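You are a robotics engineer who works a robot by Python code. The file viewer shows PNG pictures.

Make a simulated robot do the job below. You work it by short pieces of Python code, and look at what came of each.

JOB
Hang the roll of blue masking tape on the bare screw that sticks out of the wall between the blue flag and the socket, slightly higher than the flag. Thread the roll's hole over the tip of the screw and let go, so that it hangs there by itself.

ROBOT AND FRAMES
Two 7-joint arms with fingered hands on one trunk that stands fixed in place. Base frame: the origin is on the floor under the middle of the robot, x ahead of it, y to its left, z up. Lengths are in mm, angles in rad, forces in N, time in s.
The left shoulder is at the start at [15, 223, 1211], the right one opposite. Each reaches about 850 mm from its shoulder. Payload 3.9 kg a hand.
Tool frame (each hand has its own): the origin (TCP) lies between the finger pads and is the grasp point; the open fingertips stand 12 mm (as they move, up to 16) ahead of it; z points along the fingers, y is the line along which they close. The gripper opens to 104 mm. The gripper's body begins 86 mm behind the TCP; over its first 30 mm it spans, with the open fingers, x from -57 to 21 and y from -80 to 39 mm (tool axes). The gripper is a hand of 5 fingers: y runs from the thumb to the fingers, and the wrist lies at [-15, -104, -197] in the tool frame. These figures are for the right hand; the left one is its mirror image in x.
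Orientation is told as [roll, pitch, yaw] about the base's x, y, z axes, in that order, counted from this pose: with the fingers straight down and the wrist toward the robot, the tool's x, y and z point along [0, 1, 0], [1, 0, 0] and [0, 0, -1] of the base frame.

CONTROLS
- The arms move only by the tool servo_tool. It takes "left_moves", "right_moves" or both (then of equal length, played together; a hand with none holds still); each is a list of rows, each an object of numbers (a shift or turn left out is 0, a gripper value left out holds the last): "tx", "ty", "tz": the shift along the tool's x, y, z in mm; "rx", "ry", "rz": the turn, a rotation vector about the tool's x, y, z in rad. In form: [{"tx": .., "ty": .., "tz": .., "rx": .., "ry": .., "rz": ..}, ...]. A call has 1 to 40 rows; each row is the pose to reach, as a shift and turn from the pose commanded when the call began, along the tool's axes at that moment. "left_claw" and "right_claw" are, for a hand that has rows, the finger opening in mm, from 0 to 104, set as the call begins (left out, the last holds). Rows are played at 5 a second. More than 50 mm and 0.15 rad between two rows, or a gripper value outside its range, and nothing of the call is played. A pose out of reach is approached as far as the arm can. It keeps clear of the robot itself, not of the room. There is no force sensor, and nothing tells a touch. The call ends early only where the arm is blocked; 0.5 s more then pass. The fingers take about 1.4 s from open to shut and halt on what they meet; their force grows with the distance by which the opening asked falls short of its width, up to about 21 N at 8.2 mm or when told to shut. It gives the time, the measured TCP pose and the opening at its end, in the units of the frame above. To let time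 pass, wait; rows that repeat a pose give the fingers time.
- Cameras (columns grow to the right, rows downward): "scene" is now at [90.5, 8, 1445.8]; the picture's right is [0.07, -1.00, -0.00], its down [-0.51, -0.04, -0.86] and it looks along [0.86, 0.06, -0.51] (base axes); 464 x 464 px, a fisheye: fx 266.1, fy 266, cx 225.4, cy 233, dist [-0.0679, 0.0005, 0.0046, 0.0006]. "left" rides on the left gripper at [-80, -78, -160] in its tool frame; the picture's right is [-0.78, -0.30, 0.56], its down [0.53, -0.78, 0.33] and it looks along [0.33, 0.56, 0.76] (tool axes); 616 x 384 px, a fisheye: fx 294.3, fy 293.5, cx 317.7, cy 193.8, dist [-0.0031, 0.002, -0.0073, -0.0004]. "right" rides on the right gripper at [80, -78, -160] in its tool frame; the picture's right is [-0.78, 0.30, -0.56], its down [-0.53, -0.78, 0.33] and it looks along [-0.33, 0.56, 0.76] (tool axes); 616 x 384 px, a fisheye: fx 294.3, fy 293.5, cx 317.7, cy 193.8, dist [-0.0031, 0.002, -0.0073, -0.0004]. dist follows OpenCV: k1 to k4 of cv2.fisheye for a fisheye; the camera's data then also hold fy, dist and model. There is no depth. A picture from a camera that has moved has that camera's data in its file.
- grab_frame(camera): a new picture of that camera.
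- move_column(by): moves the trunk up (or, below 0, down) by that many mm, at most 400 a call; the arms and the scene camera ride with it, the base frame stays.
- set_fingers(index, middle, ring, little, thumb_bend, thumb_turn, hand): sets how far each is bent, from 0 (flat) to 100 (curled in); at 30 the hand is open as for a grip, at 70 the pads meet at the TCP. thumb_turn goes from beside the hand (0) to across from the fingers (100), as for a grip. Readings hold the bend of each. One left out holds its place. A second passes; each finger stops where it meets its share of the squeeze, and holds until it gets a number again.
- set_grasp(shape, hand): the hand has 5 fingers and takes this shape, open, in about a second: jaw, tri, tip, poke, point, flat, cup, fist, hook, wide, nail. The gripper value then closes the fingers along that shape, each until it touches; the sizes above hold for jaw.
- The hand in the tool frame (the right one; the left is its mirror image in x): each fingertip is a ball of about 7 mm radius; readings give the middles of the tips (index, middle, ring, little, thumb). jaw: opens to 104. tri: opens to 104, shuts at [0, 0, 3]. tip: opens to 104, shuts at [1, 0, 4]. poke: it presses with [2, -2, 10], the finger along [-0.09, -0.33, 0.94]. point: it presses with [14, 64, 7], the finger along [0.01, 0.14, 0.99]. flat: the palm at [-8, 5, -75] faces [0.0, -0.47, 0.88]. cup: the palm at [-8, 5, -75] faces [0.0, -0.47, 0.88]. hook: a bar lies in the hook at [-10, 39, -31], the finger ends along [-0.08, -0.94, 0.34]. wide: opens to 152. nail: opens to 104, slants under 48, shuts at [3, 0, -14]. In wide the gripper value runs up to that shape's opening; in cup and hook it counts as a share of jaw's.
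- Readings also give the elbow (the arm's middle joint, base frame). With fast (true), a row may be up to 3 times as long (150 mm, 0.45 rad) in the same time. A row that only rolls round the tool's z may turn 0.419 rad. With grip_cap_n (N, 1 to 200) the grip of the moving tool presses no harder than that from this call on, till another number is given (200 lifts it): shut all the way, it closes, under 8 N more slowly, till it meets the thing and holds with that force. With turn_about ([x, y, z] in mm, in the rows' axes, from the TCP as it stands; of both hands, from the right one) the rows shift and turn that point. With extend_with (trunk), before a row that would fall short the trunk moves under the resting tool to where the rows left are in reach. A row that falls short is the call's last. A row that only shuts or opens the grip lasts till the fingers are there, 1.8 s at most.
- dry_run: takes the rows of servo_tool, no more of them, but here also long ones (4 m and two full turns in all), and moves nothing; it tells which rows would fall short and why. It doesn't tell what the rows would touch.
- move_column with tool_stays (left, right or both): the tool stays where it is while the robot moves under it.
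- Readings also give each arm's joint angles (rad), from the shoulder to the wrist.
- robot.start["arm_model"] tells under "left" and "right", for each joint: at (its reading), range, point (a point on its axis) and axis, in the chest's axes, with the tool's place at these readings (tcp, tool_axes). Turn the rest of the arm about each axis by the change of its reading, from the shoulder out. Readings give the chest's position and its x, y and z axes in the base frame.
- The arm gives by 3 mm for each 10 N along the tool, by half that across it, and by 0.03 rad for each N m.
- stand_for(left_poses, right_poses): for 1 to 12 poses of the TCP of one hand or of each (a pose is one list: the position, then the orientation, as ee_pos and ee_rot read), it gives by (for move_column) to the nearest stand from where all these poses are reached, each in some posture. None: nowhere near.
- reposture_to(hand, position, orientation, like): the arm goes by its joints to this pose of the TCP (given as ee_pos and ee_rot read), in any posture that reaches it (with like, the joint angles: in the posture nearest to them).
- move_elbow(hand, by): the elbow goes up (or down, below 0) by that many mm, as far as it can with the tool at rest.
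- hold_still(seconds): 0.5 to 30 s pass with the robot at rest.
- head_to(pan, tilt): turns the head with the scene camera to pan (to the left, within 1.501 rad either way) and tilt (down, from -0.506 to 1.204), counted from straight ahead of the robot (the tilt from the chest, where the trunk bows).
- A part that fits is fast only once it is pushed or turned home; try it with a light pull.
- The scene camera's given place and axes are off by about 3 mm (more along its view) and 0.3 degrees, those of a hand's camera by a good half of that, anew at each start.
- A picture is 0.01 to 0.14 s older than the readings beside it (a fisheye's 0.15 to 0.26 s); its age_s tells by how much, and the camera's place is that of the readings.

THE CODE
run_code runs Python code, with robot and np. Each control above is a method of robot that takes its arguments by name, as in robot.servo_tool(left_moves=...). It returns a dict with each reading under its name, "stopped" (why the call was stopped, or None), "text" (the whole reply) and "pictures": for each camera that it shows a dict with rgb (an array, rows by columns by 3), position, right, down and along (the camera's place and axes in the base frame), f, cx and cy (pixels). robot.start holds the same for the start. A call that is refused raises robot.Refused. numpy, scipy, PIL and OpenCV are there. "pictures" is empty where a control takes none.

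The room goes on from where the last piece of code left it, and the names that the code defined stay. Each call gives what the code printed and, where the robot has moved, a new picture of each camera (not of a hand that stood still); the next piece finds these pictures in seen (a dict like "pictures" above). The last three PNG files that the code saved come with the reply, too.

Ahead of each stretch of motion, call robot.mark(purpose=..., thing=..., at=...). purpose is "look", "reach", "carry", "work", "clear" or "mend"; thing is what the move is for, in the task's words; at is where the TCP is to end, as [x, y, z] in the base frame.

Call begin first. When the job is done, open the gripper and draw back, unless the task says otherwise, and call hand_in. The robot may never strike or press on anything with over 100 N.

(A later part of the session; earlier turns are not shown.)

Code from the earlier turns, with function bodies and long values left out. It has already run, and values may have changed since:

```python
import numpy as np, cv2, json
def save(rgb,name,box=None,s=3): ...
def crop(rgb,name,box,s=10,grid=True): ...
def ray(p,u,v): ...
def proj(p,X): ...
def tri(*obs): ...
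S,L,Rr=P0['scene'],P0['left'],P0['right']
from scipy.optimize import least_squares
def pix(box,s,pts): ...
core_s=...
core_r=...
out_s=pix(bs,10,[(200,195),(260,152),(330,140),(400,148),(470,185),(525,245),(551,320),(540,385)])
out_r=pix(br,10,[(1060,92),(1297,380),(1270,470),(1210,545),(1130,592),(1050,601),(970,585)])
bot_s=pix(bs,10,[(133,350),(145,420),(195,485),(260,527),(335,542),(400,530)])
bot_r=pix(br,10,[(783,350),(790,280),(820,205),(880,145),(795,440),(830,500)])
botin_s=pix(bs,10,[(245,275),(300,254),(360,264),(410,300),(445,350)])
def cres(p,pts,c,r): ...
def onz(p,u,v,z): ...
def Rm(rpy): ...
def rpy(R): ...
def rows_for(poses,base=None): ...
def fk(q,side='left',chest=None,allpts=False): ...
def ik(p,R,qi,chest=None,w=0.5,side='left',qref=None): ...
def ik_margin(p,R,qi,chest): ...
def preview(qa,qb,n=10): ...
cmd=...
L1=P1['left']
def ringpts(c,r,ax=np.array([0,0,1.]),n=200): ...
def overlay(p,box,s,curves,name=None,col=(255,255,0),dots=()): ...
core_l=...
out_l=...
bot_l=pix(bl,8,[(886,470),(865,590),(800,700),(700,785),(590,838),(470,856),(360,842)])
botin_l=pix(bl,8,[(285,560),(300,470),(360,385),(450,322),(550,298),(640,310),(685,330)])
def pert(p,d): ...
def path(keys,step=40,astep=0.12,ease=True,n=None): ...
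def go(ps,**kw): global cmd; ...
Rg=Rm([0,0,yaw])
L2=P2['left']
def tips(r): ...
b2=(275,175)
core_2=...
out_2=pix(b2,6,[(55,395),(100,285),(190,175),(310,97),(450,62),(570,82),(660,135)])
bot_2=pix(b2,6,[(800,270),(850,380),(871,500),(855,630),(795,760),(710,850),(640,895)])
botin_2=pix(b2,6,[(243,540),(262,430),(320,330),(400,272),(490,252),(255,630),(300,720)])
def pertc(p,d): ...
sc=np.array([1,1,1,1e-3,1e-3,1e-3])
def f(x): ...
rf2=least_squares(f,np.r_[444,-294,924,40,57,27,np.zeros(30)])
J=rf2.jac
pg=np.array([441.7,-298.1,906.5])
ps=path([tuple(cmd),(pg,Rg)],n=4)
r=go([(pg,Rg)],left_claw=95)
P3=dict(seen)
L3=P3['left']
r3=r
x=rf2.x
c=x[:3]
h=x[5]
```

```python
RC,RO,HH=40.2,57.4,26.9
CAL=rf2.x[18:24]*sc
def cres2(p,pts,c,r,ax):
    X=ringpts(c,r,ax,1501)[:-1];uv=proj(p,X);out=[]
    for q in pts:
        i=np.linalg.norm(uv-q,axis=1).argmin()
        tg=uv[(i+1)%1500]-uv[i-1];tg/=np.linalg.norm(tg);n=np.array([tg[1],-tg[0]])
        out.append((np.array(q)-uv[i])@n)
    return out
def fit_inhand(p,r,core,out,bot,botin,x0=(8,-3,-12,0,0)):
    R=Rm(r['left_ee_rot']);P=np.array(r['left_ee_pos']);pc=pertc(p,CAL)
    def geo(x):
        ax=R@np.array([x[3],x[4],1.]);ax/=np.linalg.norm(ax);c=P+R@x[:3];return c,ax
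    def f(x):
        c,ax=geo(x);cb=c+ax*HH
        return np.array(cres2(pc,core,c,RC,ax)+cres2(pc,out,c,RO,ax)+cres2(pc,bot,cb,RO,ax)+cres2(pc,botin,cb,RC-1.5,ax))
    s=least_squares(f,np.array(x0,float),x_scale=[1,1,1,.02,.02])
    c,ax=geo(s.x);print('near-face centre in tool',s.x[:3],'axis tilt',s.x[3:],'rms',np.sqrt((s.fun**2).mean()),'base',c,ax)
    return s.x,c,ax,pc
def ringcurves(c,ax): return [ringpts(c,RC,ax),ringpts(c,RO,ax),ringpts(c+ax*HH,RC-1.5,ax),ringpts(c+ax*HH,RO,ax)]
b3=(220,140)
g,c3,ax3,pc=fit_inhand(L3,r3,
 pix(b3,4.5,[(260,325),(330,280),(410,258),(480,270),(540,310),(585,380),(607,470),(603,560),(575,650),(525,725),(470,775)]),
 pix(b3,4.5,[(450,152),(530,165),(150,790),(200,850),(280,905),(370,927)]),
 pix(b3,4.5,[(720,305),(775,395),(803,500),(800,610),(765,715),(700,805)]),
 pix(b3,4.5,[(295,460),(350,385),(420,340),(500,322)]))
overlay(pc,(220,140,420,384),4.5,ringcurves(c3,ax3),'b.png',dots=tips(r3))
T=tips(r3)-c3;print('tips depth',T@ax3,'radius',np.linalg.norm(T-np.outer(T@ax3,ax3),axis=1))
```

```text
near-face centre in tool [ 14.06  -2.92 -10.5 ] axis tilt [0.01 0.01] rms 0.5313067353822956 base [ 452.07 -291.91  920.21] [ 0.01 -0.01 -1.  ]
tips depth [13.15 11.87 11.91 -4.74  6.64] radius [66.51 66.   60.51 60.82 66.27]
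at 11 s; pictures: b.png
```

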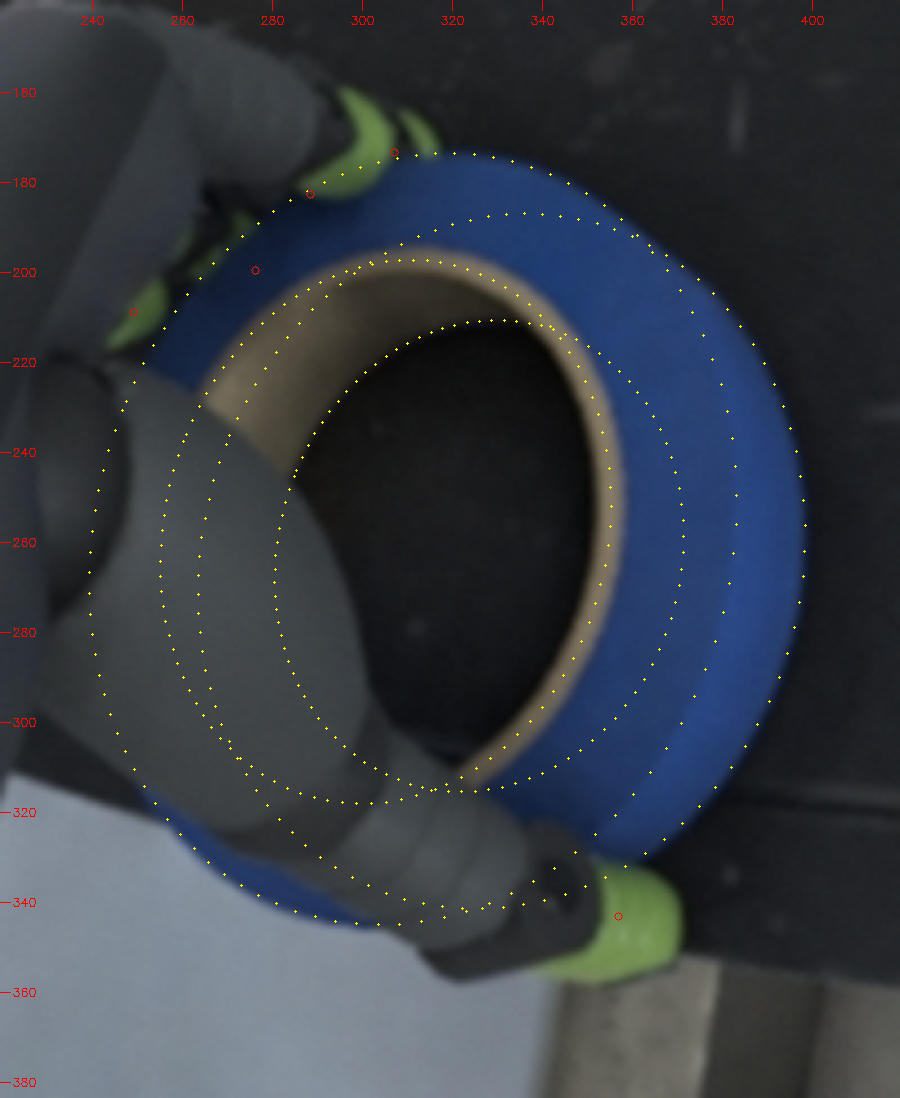

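```python
robot.mark(purpose="carry",thing="roll of blue masking tape",at=[738,315,1182])
ps=path([tuple(cmd),(pg+[0,0,30],Rg)],n=4)
r=go(ps)
```

```text
stopped None
time_s 12.8
left_ee_pos [440.8, -298.9, 936.6]
left_ee_rot [0.001, 0.003, -1.047]
left_finger_gap 116.8
left_bend [36.0, 33.0, 33.0, 34.0, 36.0, 100.0]
left_fingertips [[-5.9, 49.1, 6.3], [11.9, 55.3, 3.7], [27.7, 55.3, -0.4], [42.7, 52.9, -17.2], [0.0, -52.9, 1.1]]
left_joint angles [1.398, -0.36, -1.569, 0.965, 1.171, -0.911, 0.358]
left_elbow [309.1, 88.4, 1155.1]
chest position [-23.0, -1.4, 1210.3]
["left joints allow a turn about the tool's z of: [0.349, -0.349]"] cmd [ 441.7 -298.1  936.5] [ 0.    0.   -1.05]
at 13 s; pictures: scene, left
```

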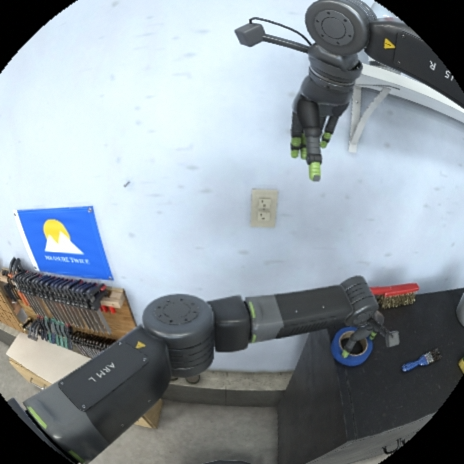

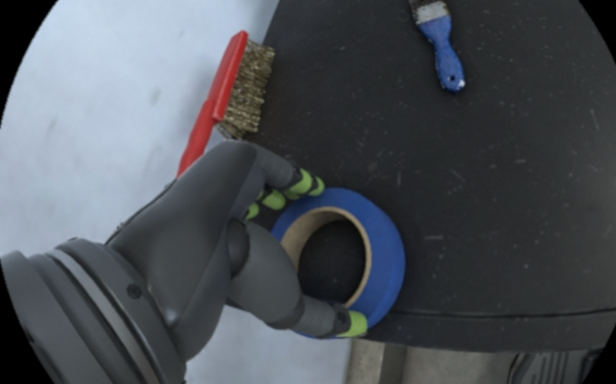

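```python
P4=dict(seen);L4=P4['left'];r4=r
cc=np.array([452.07,-291.91,920.5]);axd=np.array([0,0,-1.])
overlay(pertc(L4,CAL),(220,140,420,384),4.5,ringcurves(cc,axd),'b.png',dots=tips(r))
overlay(P4['scene'],(315,300,400,385),10,ringcurves(cc,axd),'a.png')
print(r['text'])
```

```text
time_s: 12.8
left_ee_pos: [440.8, -298.9, 936.6]
left_ee_rot: [0.001, 0.003, -1.047]
left_finger_gap: 116.8
left_shape: wide
left_bend: [36.0, 33.0, 33.0, 34.0, 36.0, 100.0]
left_fingertips: [[-5.9, 49.1, 6.3], [11.9, 55.3, 3.7], [27.7, 55.3, -0.4], [42.7, 52.9, -17.2], [0.0, -52.9, 1.1]]
left_joint angles: [1.398, -0.36, -1.569, 0.965, 1.171, -0.911, 0.358]
left_elbow: [309.1, 88.4, 1155.1]
right_ee_pos: [471.9, -84.9, 1350.7]
right_ee_rot: [0.0, 0.003, 0.0]
right_finger_gap: 103.6
right_shape: jaw
right_bend: [30.0, 30.0, 30.0, 30.0, 30.0, 97.0]
right_fingertips: [[5.7, 58.5, 3.1], [-10.8, 58.8, 3.8], [-28.1, 58.8, 0.6], [-43.3, 56.5, -19.2], [-0.4, -59.1, 1.4]]
right_joint angles: [2.581, 0.387, -1.922, 1.419, -1.218, 1.419, -2.194]
right_elbow: [188.8, -329.5, 1467.7]
left joints allow a turn about the tool's z of: [0.349, -0.349]
trunk travel left (down, up): [-325.0, 66.0]
chest position: [-23.0, -1.4, 1210.3]
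chest axes: [[0.9998, 0.0, -0.019], [0.0, 1.0, 0.0016], [0.019, -0.0016, 0.9998]]
head pan, tilt: [0.072, 0.518]
at 13 s; pictures: b.png, a.png
```

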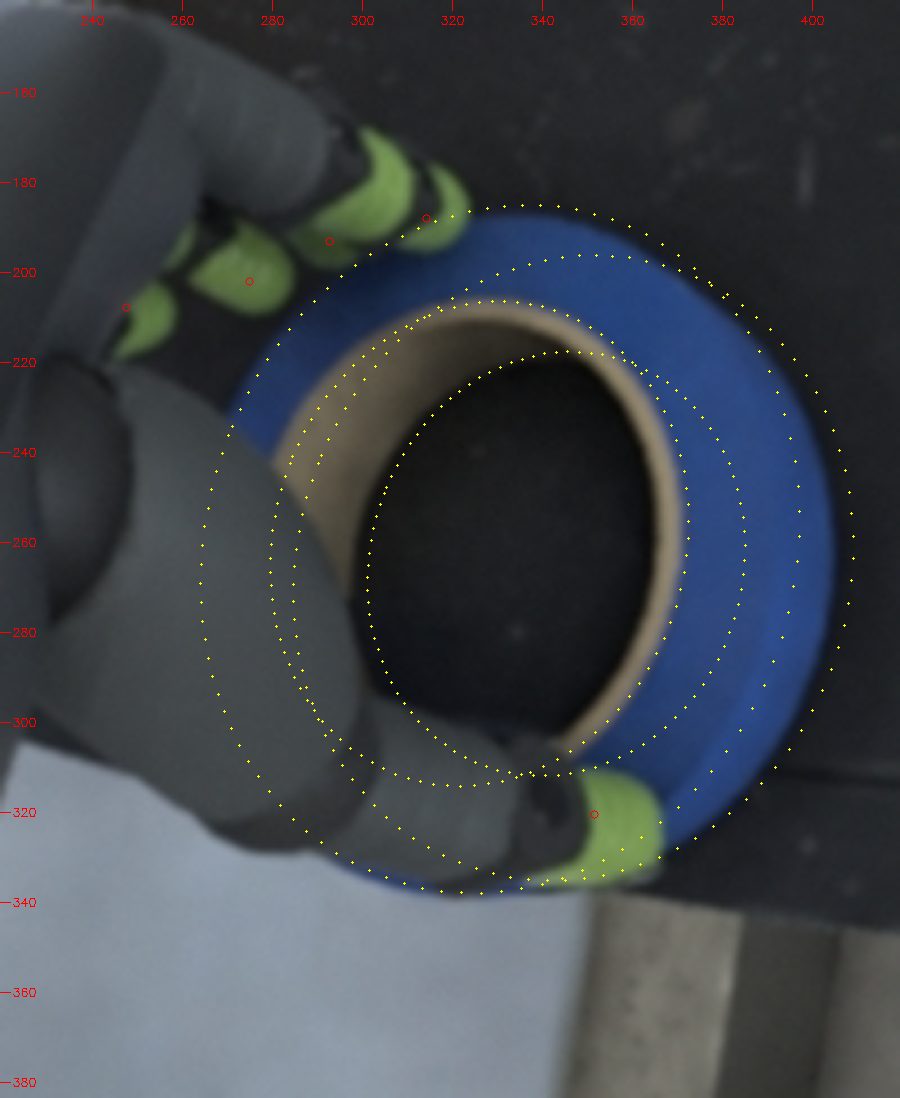

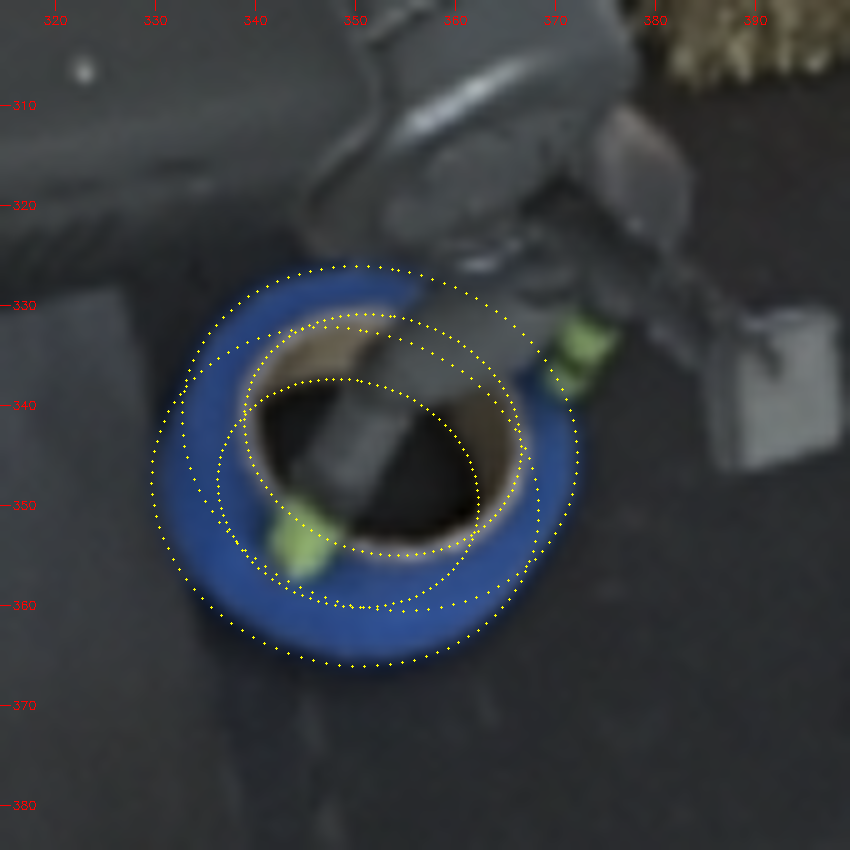

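```python
g,c4,ax4,pc=fit_inhand(L4,r4,
 pix(b3,4.5,[(285,455),(320,390),(380,338),(440,315),(490,310),(560,328),(620,380),(655,450),(668,530),(655,620),(615,700),(575,745)]),
 pix(b3,4.5,[(230,410),(530,213),(620,235),(340,868),(420,893),(480,897)]),
 pix(b3,4.5,[(740,325),(800,420),(833,540),(820,660),(770,760),(700,830)]),
 pix(b3,4.5,[(355,560),(380,470),(440,400),(510,362),(570,352)]),x0=(14,-3,16,0,0))
overlay(pc,(220,140,420,384),4.5,ringcurves(c4,ax4),'b.png',dots=tips(r4))
pp=c4-Rg[:,1]*48-Rg[:,0]*2;pp[2]=912
print(pp,robot.dry_run(left_moves=rows_for([(pp+[0,0,50],Rg),(pp,Rg)]))['text'])
```

```text
near-face centre in tool [16.58 -0.28 16.05] axis tilt [-0.01  0.02] rms 0.4977525892560723 base [ 455.01 -290.31  920.56] [-0.   -0.02 -1.  ]
[ 429.39 -249.67  912.  ] every row is in reach
left fingertips at the last pose, as now bent (base frame): [[449.0, -295.0, 906.0], [466.0, -292.0, 908.0], [480.0, -284.0, 912.0], [494.0, -275.0, 929.0], [404.0, -205.0, 910.0]]
at 13 s; pictures: scene, left, b.png
```

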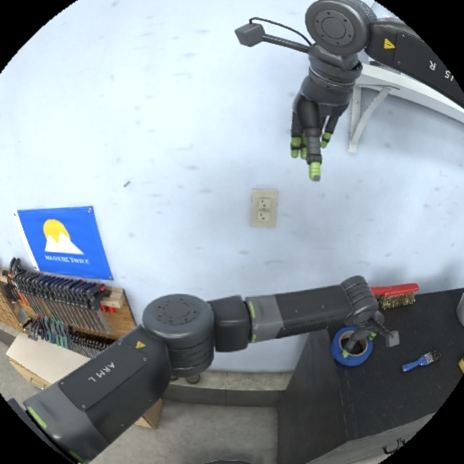

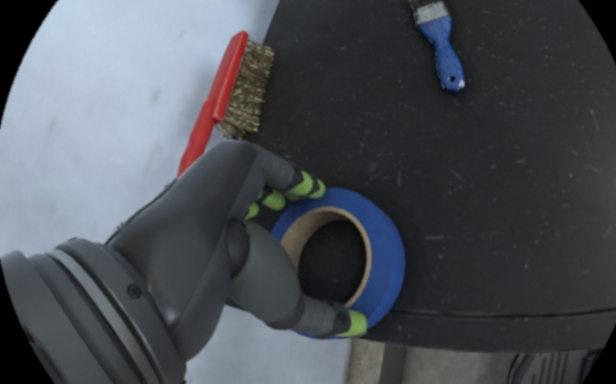

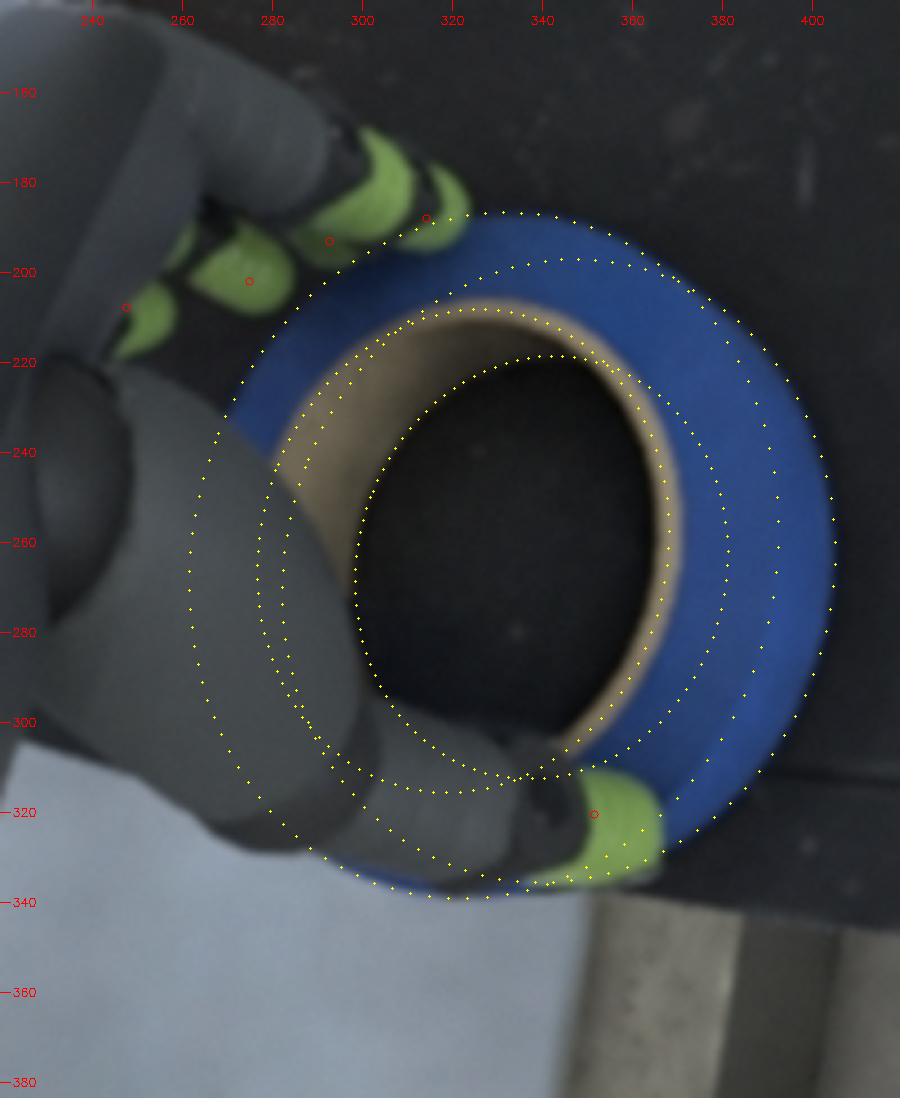

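```python
c5=np.array([453.7,-291.0,920.5])
pp=c5-Rg[:,1]*48-Rg[:,0]*2;pp[2]=912
robot.mark(purpose="mend",thing="roll of blue masking tape",at=pp.round().tolist())
ps=path([tuple(cmd),(pp+[0,0,38],Rg)],n=4)
r=go(ps)
r=robot.set_grasp(shape='tri',hand='left');print(r['text'])
```

```text
stopped None
time_s 14.3
left_ee_pos [428.4, -251.0, 951.9]
left_ee_rot [0.002, 0.002, -1.046]
left_finger_gap 94.9
left_bend [33.0, 34.0, 33.0, 34.0, 34.0, 98.0]
left_fingertips [[-6.4, 54.9, 3.9], [11.3, 54.0, 4.1], [27.7, 55.3, -0.4], [43.3, 55.0, -17.1], [0.1, -55.0, 2.9]]
left_joint angles [1.447, -0.178, -1.588, 1.267, 1.138, -0.953, 0.501]
left_elbow [331.2, 143.6, 1163.7]
chest position [-22.1, -1.8, 1208.4]
["left joints allow a turn about the tool's z of: [0.873, -0.873]"] cmd [ 428.08 -250.36  950.  ] [ 0.    0.   -1.05]
time_s: 15.2
left_ee_pos: [428.1, -251.2, 952.0]
left_ee_rot: [0.004, 0.004, -1.046]
left_finger_gap: 97.1
left_shape: tri
left_bend: [31.0, 30.0, 93.0, 93.0, 34.0, 98.0]
left_fingertips: [[-7.4, 58.8, 3.2], [9.2, 59.6, 3.5], [24.9, -6.5, -53.2], [35.8, -8.9, -56.8], [-0.2, -58.9, 2.3]]
left_joint angles: [1.447, -0.178, -1.588, 1.267, 1.14, -0.953, 0.501]
left_elbow: [331.2, 143.6, 1163.7]
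right_ee_pos: [471.8, -84.9, 1350.7]
right_ee_rot: [0.0, 0.003, 0.0]
right_finger_gap: 103.6
right_shape: jaw
right_bend: [30.0, 30.0, 30.0, 30.0, 30.0, 97.0]
right_fingertips: [[5.7, 58.5, 3.1], [-10.8, 58.8, 3.8], [-28.1, 58.8, 0.6], [-43.3, 56.5, -19.2], [-0.4, -59.1, 1.4]]
right_joint angles: [2.585, 0.387, -1.92, 1.414, -1.216, 1.422, -2.199]
right_elbow: [191.1, -326.9, 1463.2]
trunk travel left (down, up): [-325.0, 66.0]
chest position: [-22.2, -2.0, 1208.4]
chest axes: [[0.9998, 0.0, -0.0199], [0.0, 1.0, 0.0013], [0.0199, -0.0013, 0.9998]]
head pan, tilt: [0.072, 0.518]
at 15 s; pictures: scene, left
```

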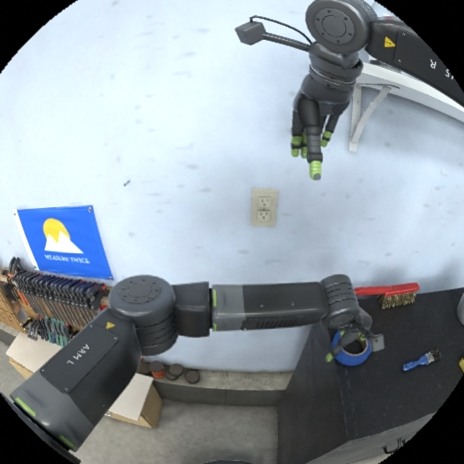

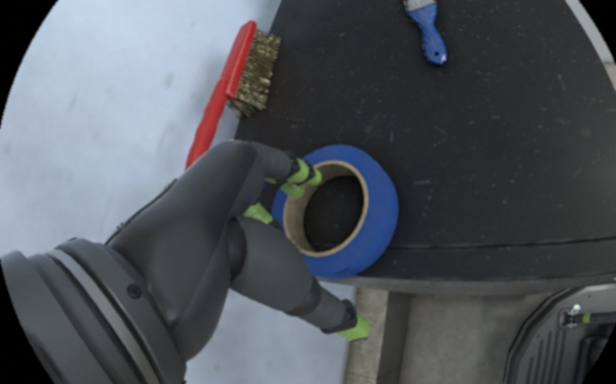

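```python
pp=c5-Rg[:,1]*48-Rg[:,0]*1.0;pp[2]=911
pp=pp+[0,0.8,0]
robot.mark(purpose="reach",thing="roll of blue masking tape",at=pp.round().tolist())
ps=path([tuple(cmd),(pp,Rg)],n=5)
r=go(ps,left_claw=48)
T=tips(r);print(T,np.linalg.norm((T-c5)[:,:2],axis=1))
```

```text
stopped None
time_s 16.9
left_ee_pos [428.5, -250.7, 911.7]
left_ee_rot [0.004, 0.003, -1.046]
left_finger_gap 43.4
left_bend [55.0, 56.0, 96.0, 97.0, 54.0, 100.0]
left_fingertips [[-8.3, 26.9, 2.8], [8.6, 26.5, 2.7], [25.0, -7.3, -57.1], [36.0, -8.5, -62.6], [-0.5, -26.8, 1.5]]
left_joint angles [1.389, -0.183, -1.644, 1.232, 1.098, -0.885, 0.504]
left_elbow [327.5, 145.7, 1143.5]
chest position [-22.3, -1.9, 1208.8]
["left joints allow a turn about the tool's z of: [0.873, -0.873]"] cmd [ 428.95 -249.06  911.  ] [ 0.    0.   -1.05]
[[ 434.8  -278.13  908.79]
 [ 449.23 -269.31  908.95]
 [ 446.37 -232.12  968.92]
 [ 455.27 -225.6   974.47]
 [ 414.64 -227.75  910.28]] [22.87 22.14 59.34 65.42 74.34]
at 17 s; pictures: scene, left
```

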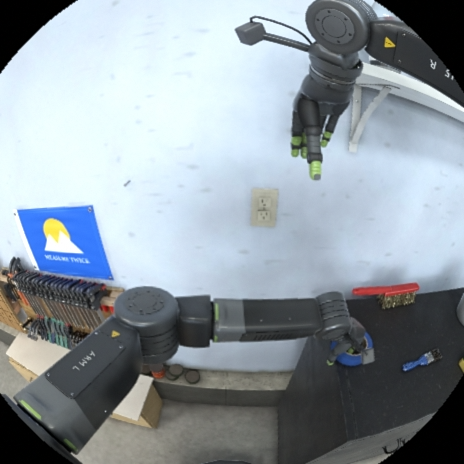

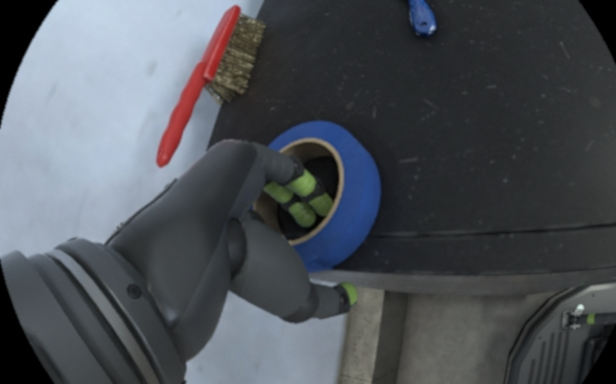

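```python
pp2=pp+[0,0,-3]
r=go([(pp2,Rg)]*4,left_claw=0)
T=tips(r);print(T,np.linalg.norm((T-c5)[:,:2],axis=1))
P5=dict(seen)
```

```text
stopped None
time_s 18.2
left_ee_pos [429.2, -251.1, 912.2]
left_ee_rot [-0.001, -0.009, -1.047]
left_finger_gap 20.1
left_bend [58.0, 64.0, 95.0, 96.0, 63.0, 100.0]
left_fingertips [[-9.1, 21.6, 3.5], [9.1, 14.7, 3.6], [25.0, -6.8, -55.6], [35.6, -8.4, -62.4], [0.2, -17.2, 3.1]]
left_joint angles [1.363, -0.178, -1.614, 1.236, 1.068, -0.897, 0.492]
left_elbow [325.8, 143.1, 1137.4]
chest position [-23.9, -3.0, 1209.3]
["left joints allow a turn about the tool's z of: [0.873, -0.873]"] cmd [ 428.95 -249.06  908.  ] [ 0.    0.   -1.05]
[[ 432.14 -274.38  908.9 ]
 [ 444.45 -259.31  908.72]
 [ 447.25 -232.25  967.71]
 [ 455.6  -225.5   974.49]
 [ 420.78 -236.13  908.95]] [27.22 33.02 59.11 65.52 63.98]
at 18 s; pictures: scene, left
```

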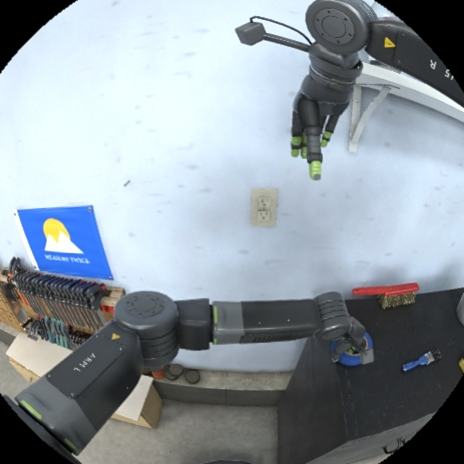

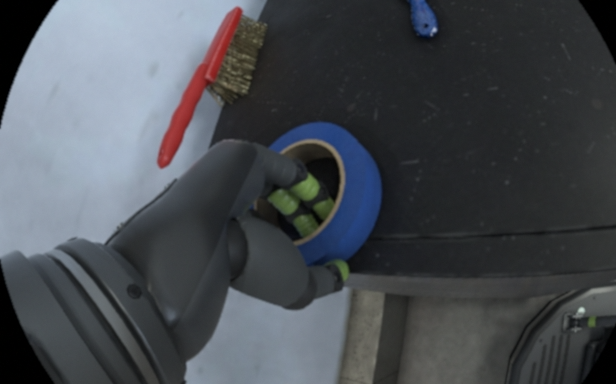

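```python
robot.mark(purpose="carry",thing="roll of blue masking tape",at=[738,327,1135])
r=go([(pp2+[0,0,dz],Rg) for dz in (4,7,10,15,24,36)])
T=tips(r);print(T)
P6=dict(seen)
```

```text
stopped None
time_s 20.0
left_ee_pos [429.0, -247.3, 944.8]
left_ee_rot [0.001, 0.005, -1.047]
left_finger_gap 11.8
left_bend [68.0, 69.0, 100.0, 100.0, 62.0, 100.0]
left_fingertips [[-7.5, 9.4, 4.0], [10.0, 9.2, 2.4], [25.0, -8.0, -62.8], [36.3, -7.7, -67.6], [-0.3, -16.0, 2.0]]
left_joint angles [1.414, -0.171, -1.569, 1.271, 1.11, -0.965, 0.489]
left_elbow [329.7, 149.4, 1152.6]
chest position [-23.3, -1.5, 1207.8]
["left joints allow a turn about the tool's z of: [0.873, -0.873]"] cmd [ 428.95 -249.06  944.  ] [ 0.    0.   -1.05]
[[ 427.2  -259.17  940.75]
 [ 442.26 -250.25  942.36]
 [ 446.75 -228.17 1007.66]
 [ 456.69 -222.8  1012.47]
 [ 420.73 -233.59  942.88]]
at 20 s; pictures: scene, left
```

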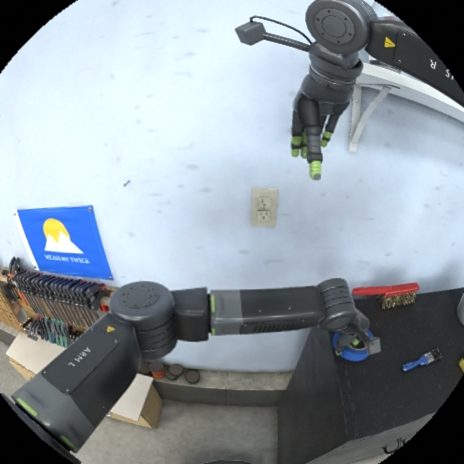

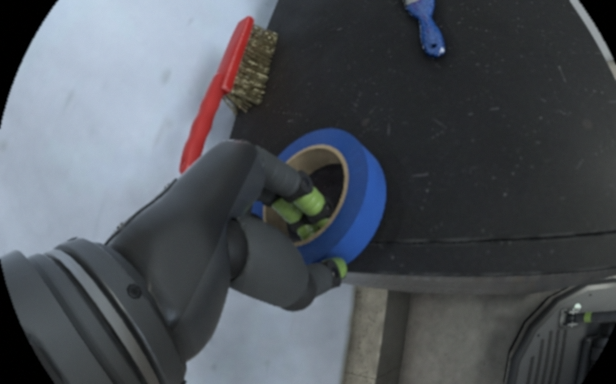

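```python
L6=P6['left'];r6=r
overlay(pertc(L6,CAL),(240,110,400,300),6,[],'b.png',dots=tips(r6))
crop(P5['left']['rgb'],'c.png',(240,110,400,300),6)
crop(P6['scene']['rgb'],'a.png',(315,300,400,385),10)
```

```text
at 20 s; pictures: b.png, c.png, a.png
```

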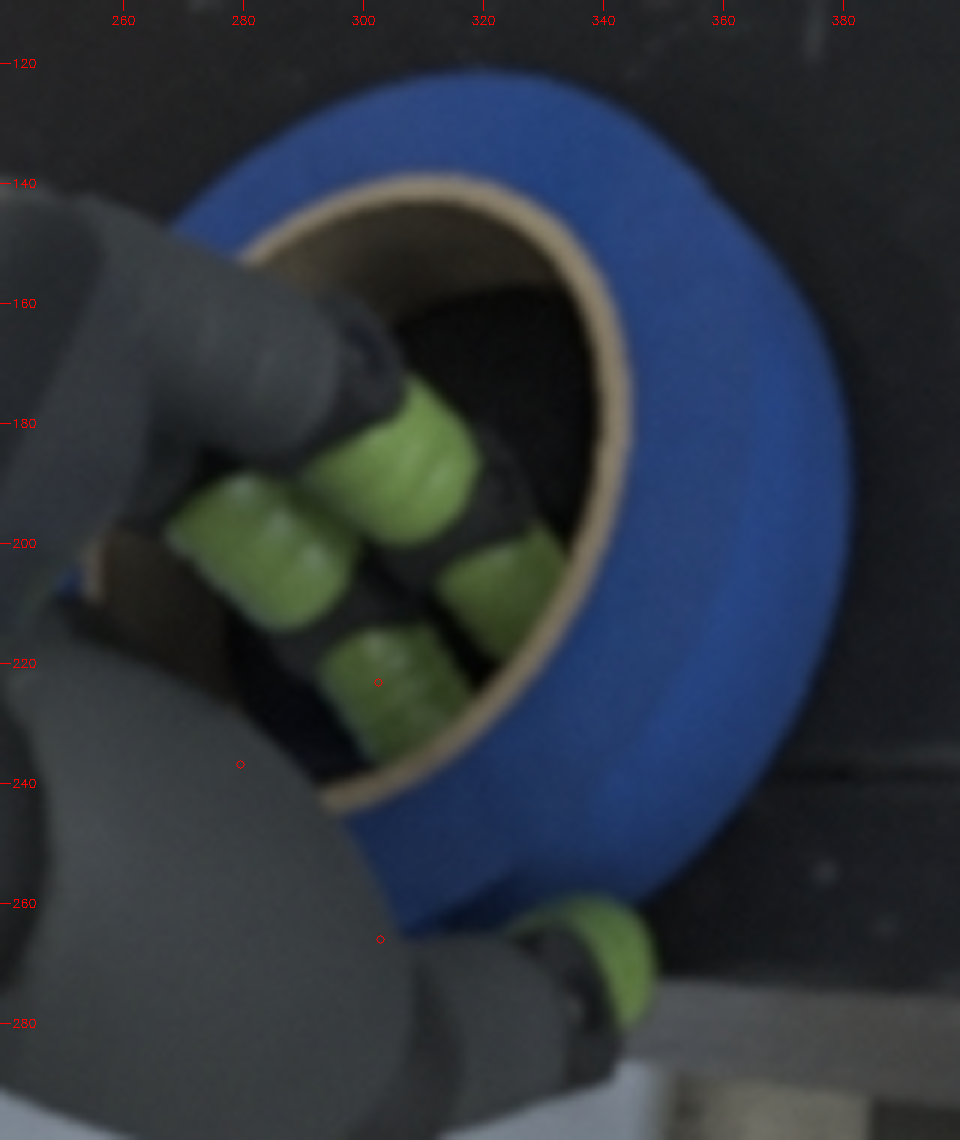

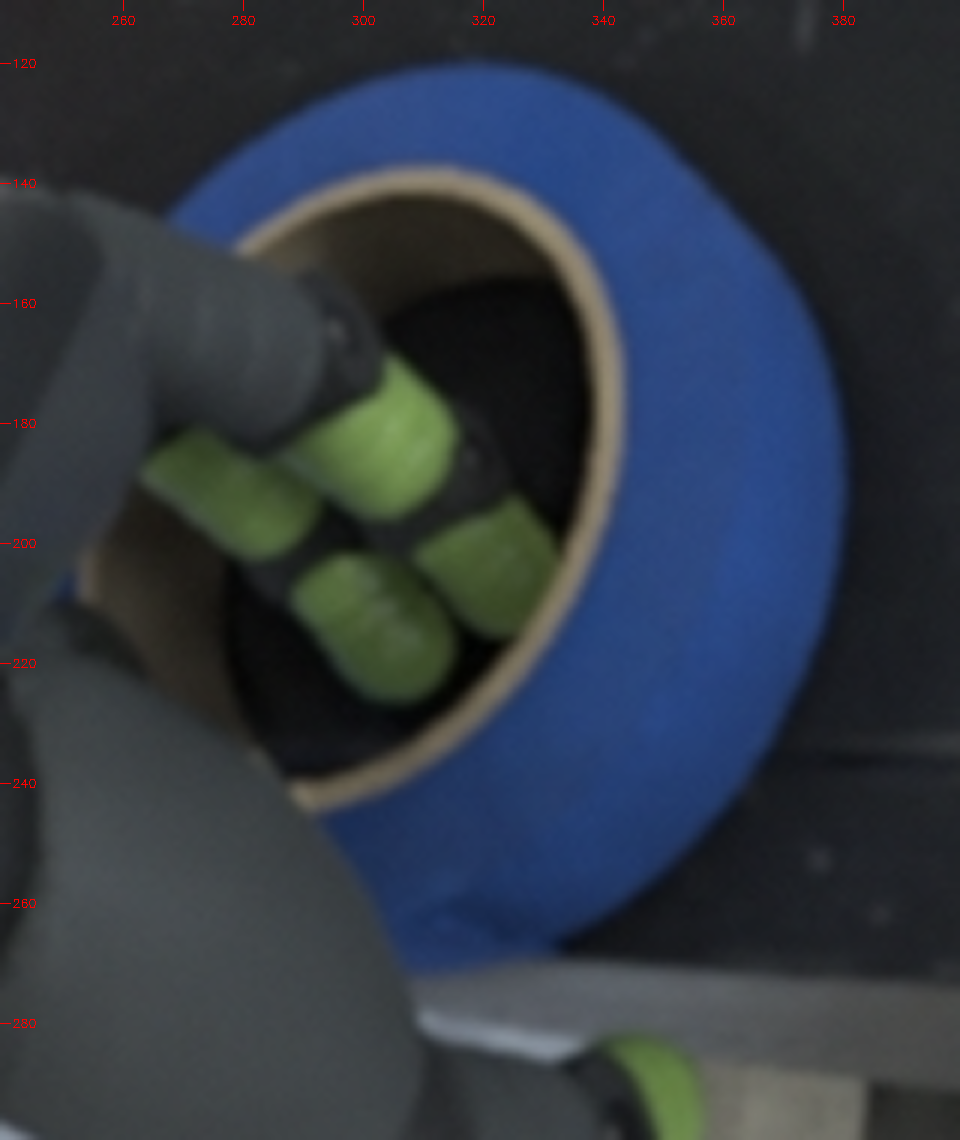

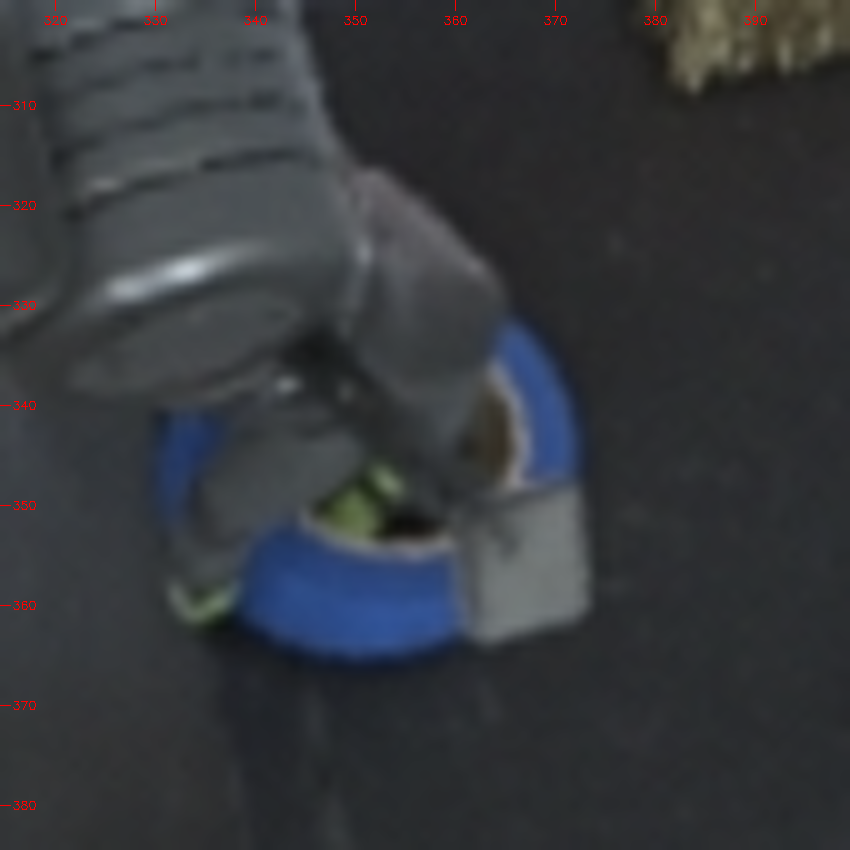

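```python
P7=dict(seen);L7=P7['left'];r7=r
print(L7['position'])
overlay(pertc(L7,CAL),(240,110,400,300),6,[],'b.png',dots=tips(r7))
crop(P7['scene']['rgb'],'a.png',(315,300,400,385),10)
```

```text
[ 320.7 -221.2 1104.4]
at 20 s; pictures: b.png, a.png
```

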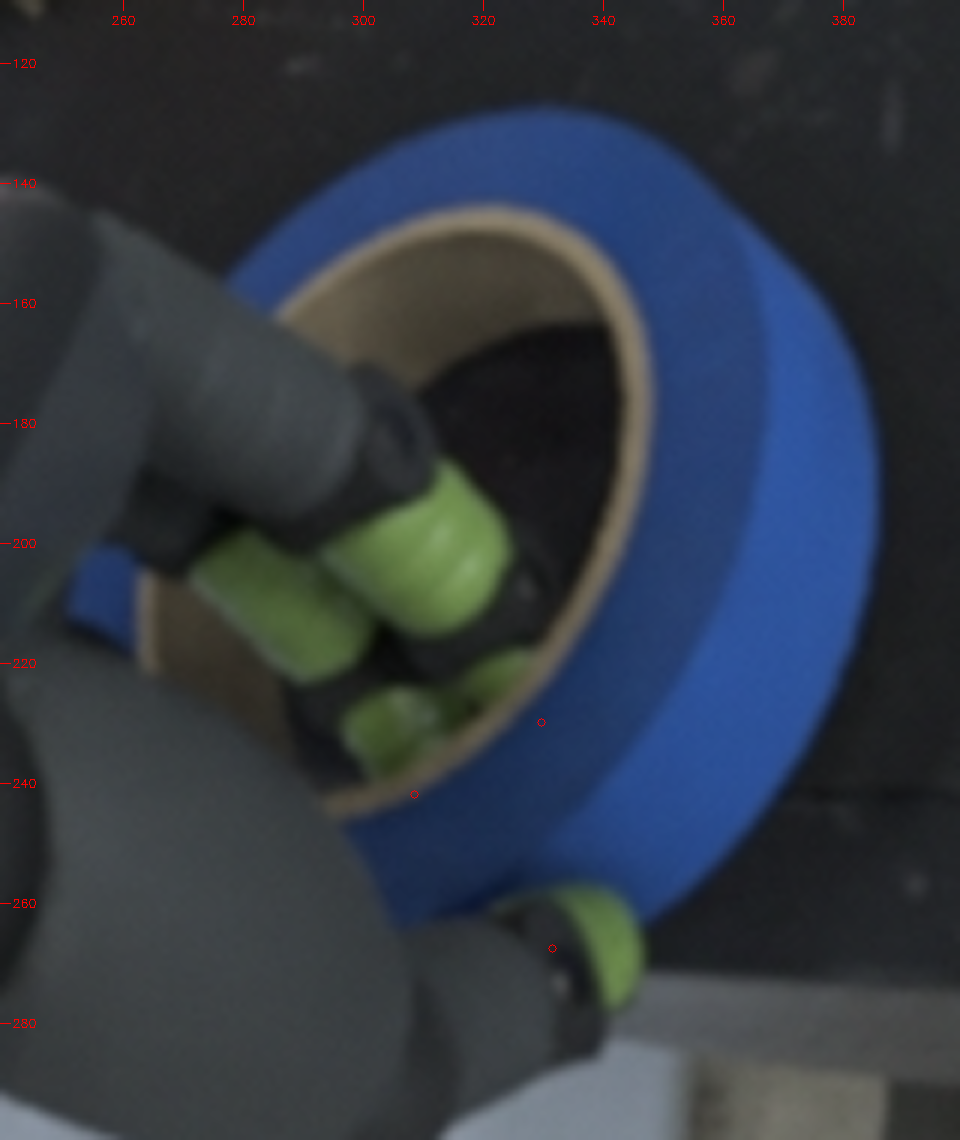

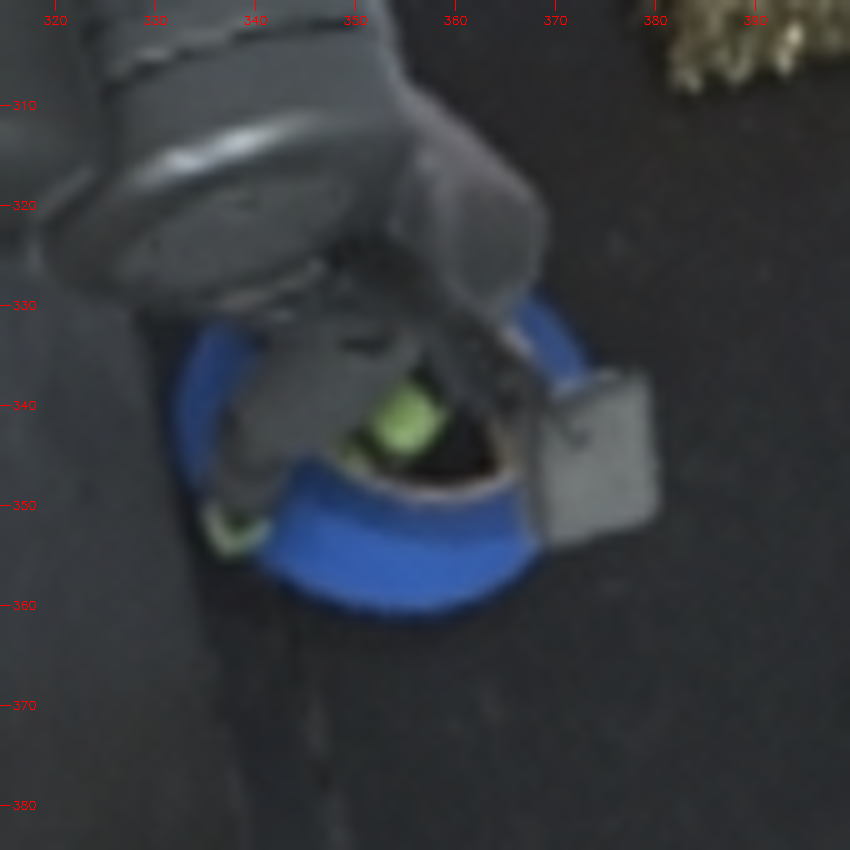

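```python
b7=(240,110)
print('after closing')
g6,c6,ax6,pc=fit_inhand(L6,r6 if False else dict(left_ee_pos=[429.2,-251.1,912.2],left_ee_rot=[-0.001,-0.009,-1.047]),
 pix(b7,6,[(260,250),(340,203),(430,185),(510,203),(575,265),(612,360),(614,460),(585,565),(530,665),(450,748),(350,798),(92,570)]),
 pix(b7,6,[(180,218),(280,132),(380,85),(480,70),(580,90),(660,140)]),
 pix(b7,6,[(810,310),(845,420),(850,530),(820,660),(760,770),(680,868)]),
 pix(b7,6,[(410,318),(470,293),(540,286),(228,650)]),x0=(0,48,-10,0,0))
print('after lift')
g7,c7,ax7,pc=fit_inhand(L7,r7,
 pix(b7,6,[(295,310),(380,248),(480,217),(550,232),(605,285),(636,380),(628,490),(590,595),(530,690),(450,765),(350,808),(148,620)]),
 pix(b7,6,[(235,272),(330,180),(430,125),(540,105),(630,122),(700,170),(768,380),(755,510),(705,640),(640,740),(560,820)]),
 pix(b7,6,[(830,305),(872,420),(876,540),(845,660),(785,775),(700,875)]),
 pix(b7,6,[(430,378),(500,338),(580,323),(285,720)]),x0=(0,48,-10,0,0))
overlay(pc,(240,110,400,300),6,ringcurves(c7,ax7),'b.png',dots=tips(r7))
overlay(P7['scene'],(315,300,400,385),10,ringcurves(c7,ax7),'a.png')
T=tips(r7)-c7;print('tips depth',T@ax7,'radius',np.linalg.norm(T-np.outer(T@ax7,ax7),axis=1))
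print('lowest z',ringcurves(c7,ax7)[3][:,2].min())
```

```text
after closing
near-face centre in tool [ 3.73 47.83 -7.64] axis tilt [0.01 0.  ] rms 0.37805849278279835 base [ 456.32 -290.59  920.27] [ 0.01 -0.01 -1.  ]
after lift
near-face centre in tool [ 3.07 48.62  2.35] axis tilt [-0.03 -0.11] rms 0.6888348941888964 base [ 455.97 -287.85  942.21] [-0.08  0.08 -0.99]
tips depth [  6.15   3.99 -59.48 -64.67   6.62] radius [40.18 39.82 66.28 70.62 64.37]
lowest z 908.8422023232625
at 20 s; pictures: b.png, a.png
```

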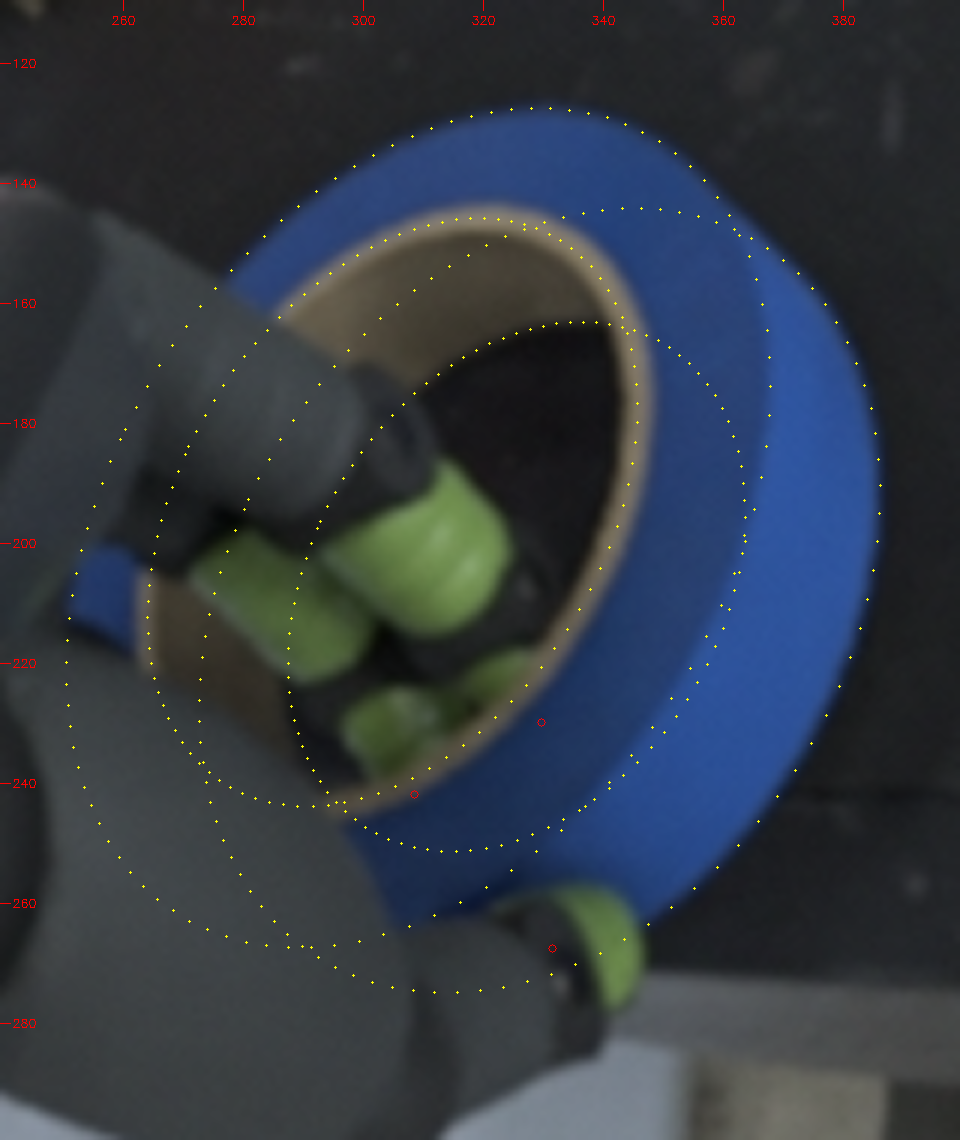

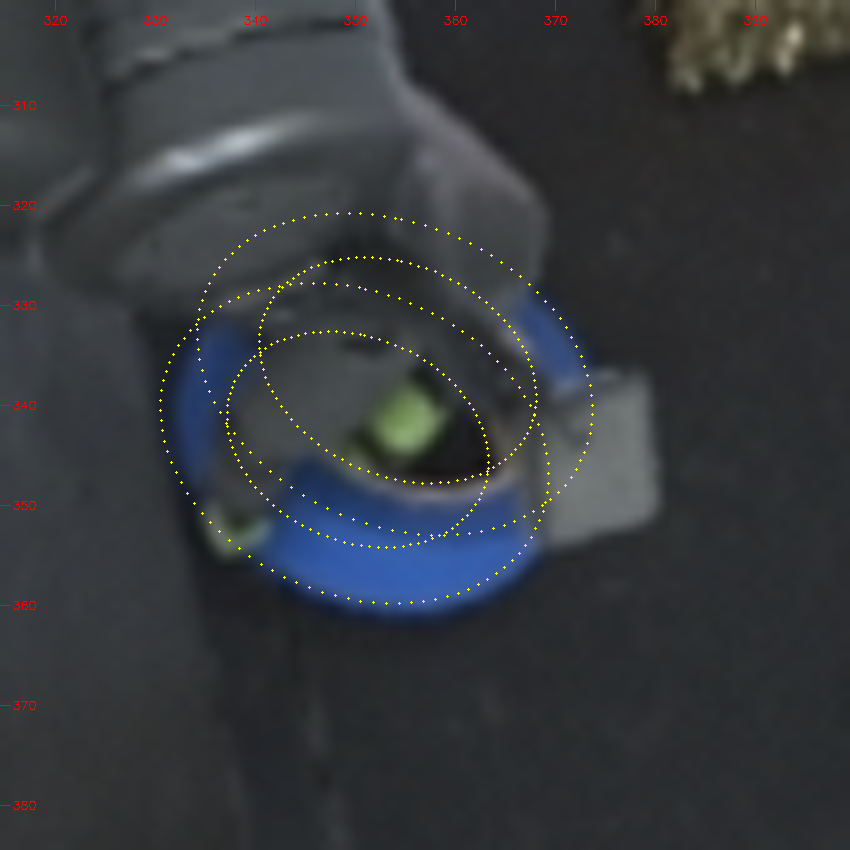

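```python
r=robot.hold_still(seconds=1.5)
print(r['left_fingertips'],r['left_finger_gap'],r['left_ee_pos'],r['left_ee_rot'])
Lh=robot.grab_frame(camera='left')['pictures']['left']
def bluemask(rgb):
    a=np.asarray(rgb).astype(float);return np.clip((a[...,2]-a[...,0])/(a[...,2]+20)/0.5,0,1)
for p in (L7,Lh):
    m=bluemask(p['rgb'])[110:300,240:400];m=np.where(m>0.5,1.,0)
    yy,xx=np.mgrid[110:300,240:400];print(m.sum(),(m*xx).sum()/m.sum(),(m*yy).sum()/m.sum())
overlay(pertc(Lh,CAL),(240,110,400,300),6,ringcurves(c7,ax7),'b.png',dots=tips(r))
```

```text
[[-7.5, 9.4, 4.0], [10.0, 9.2, 2.4], [25.7, -5.6, -66.1], [36.0, -5.5, -71.5], [0.4, -15.8, 1.8]] 11.1 [428.9, -247.5, 945.0] [0.001, 0.005, -1.047]
6720.0 344.4245535714286 197.7108630952381
6402.0 342.01640112464855 198.57575757575756
at 21 s; pictures: scene, b.png
```

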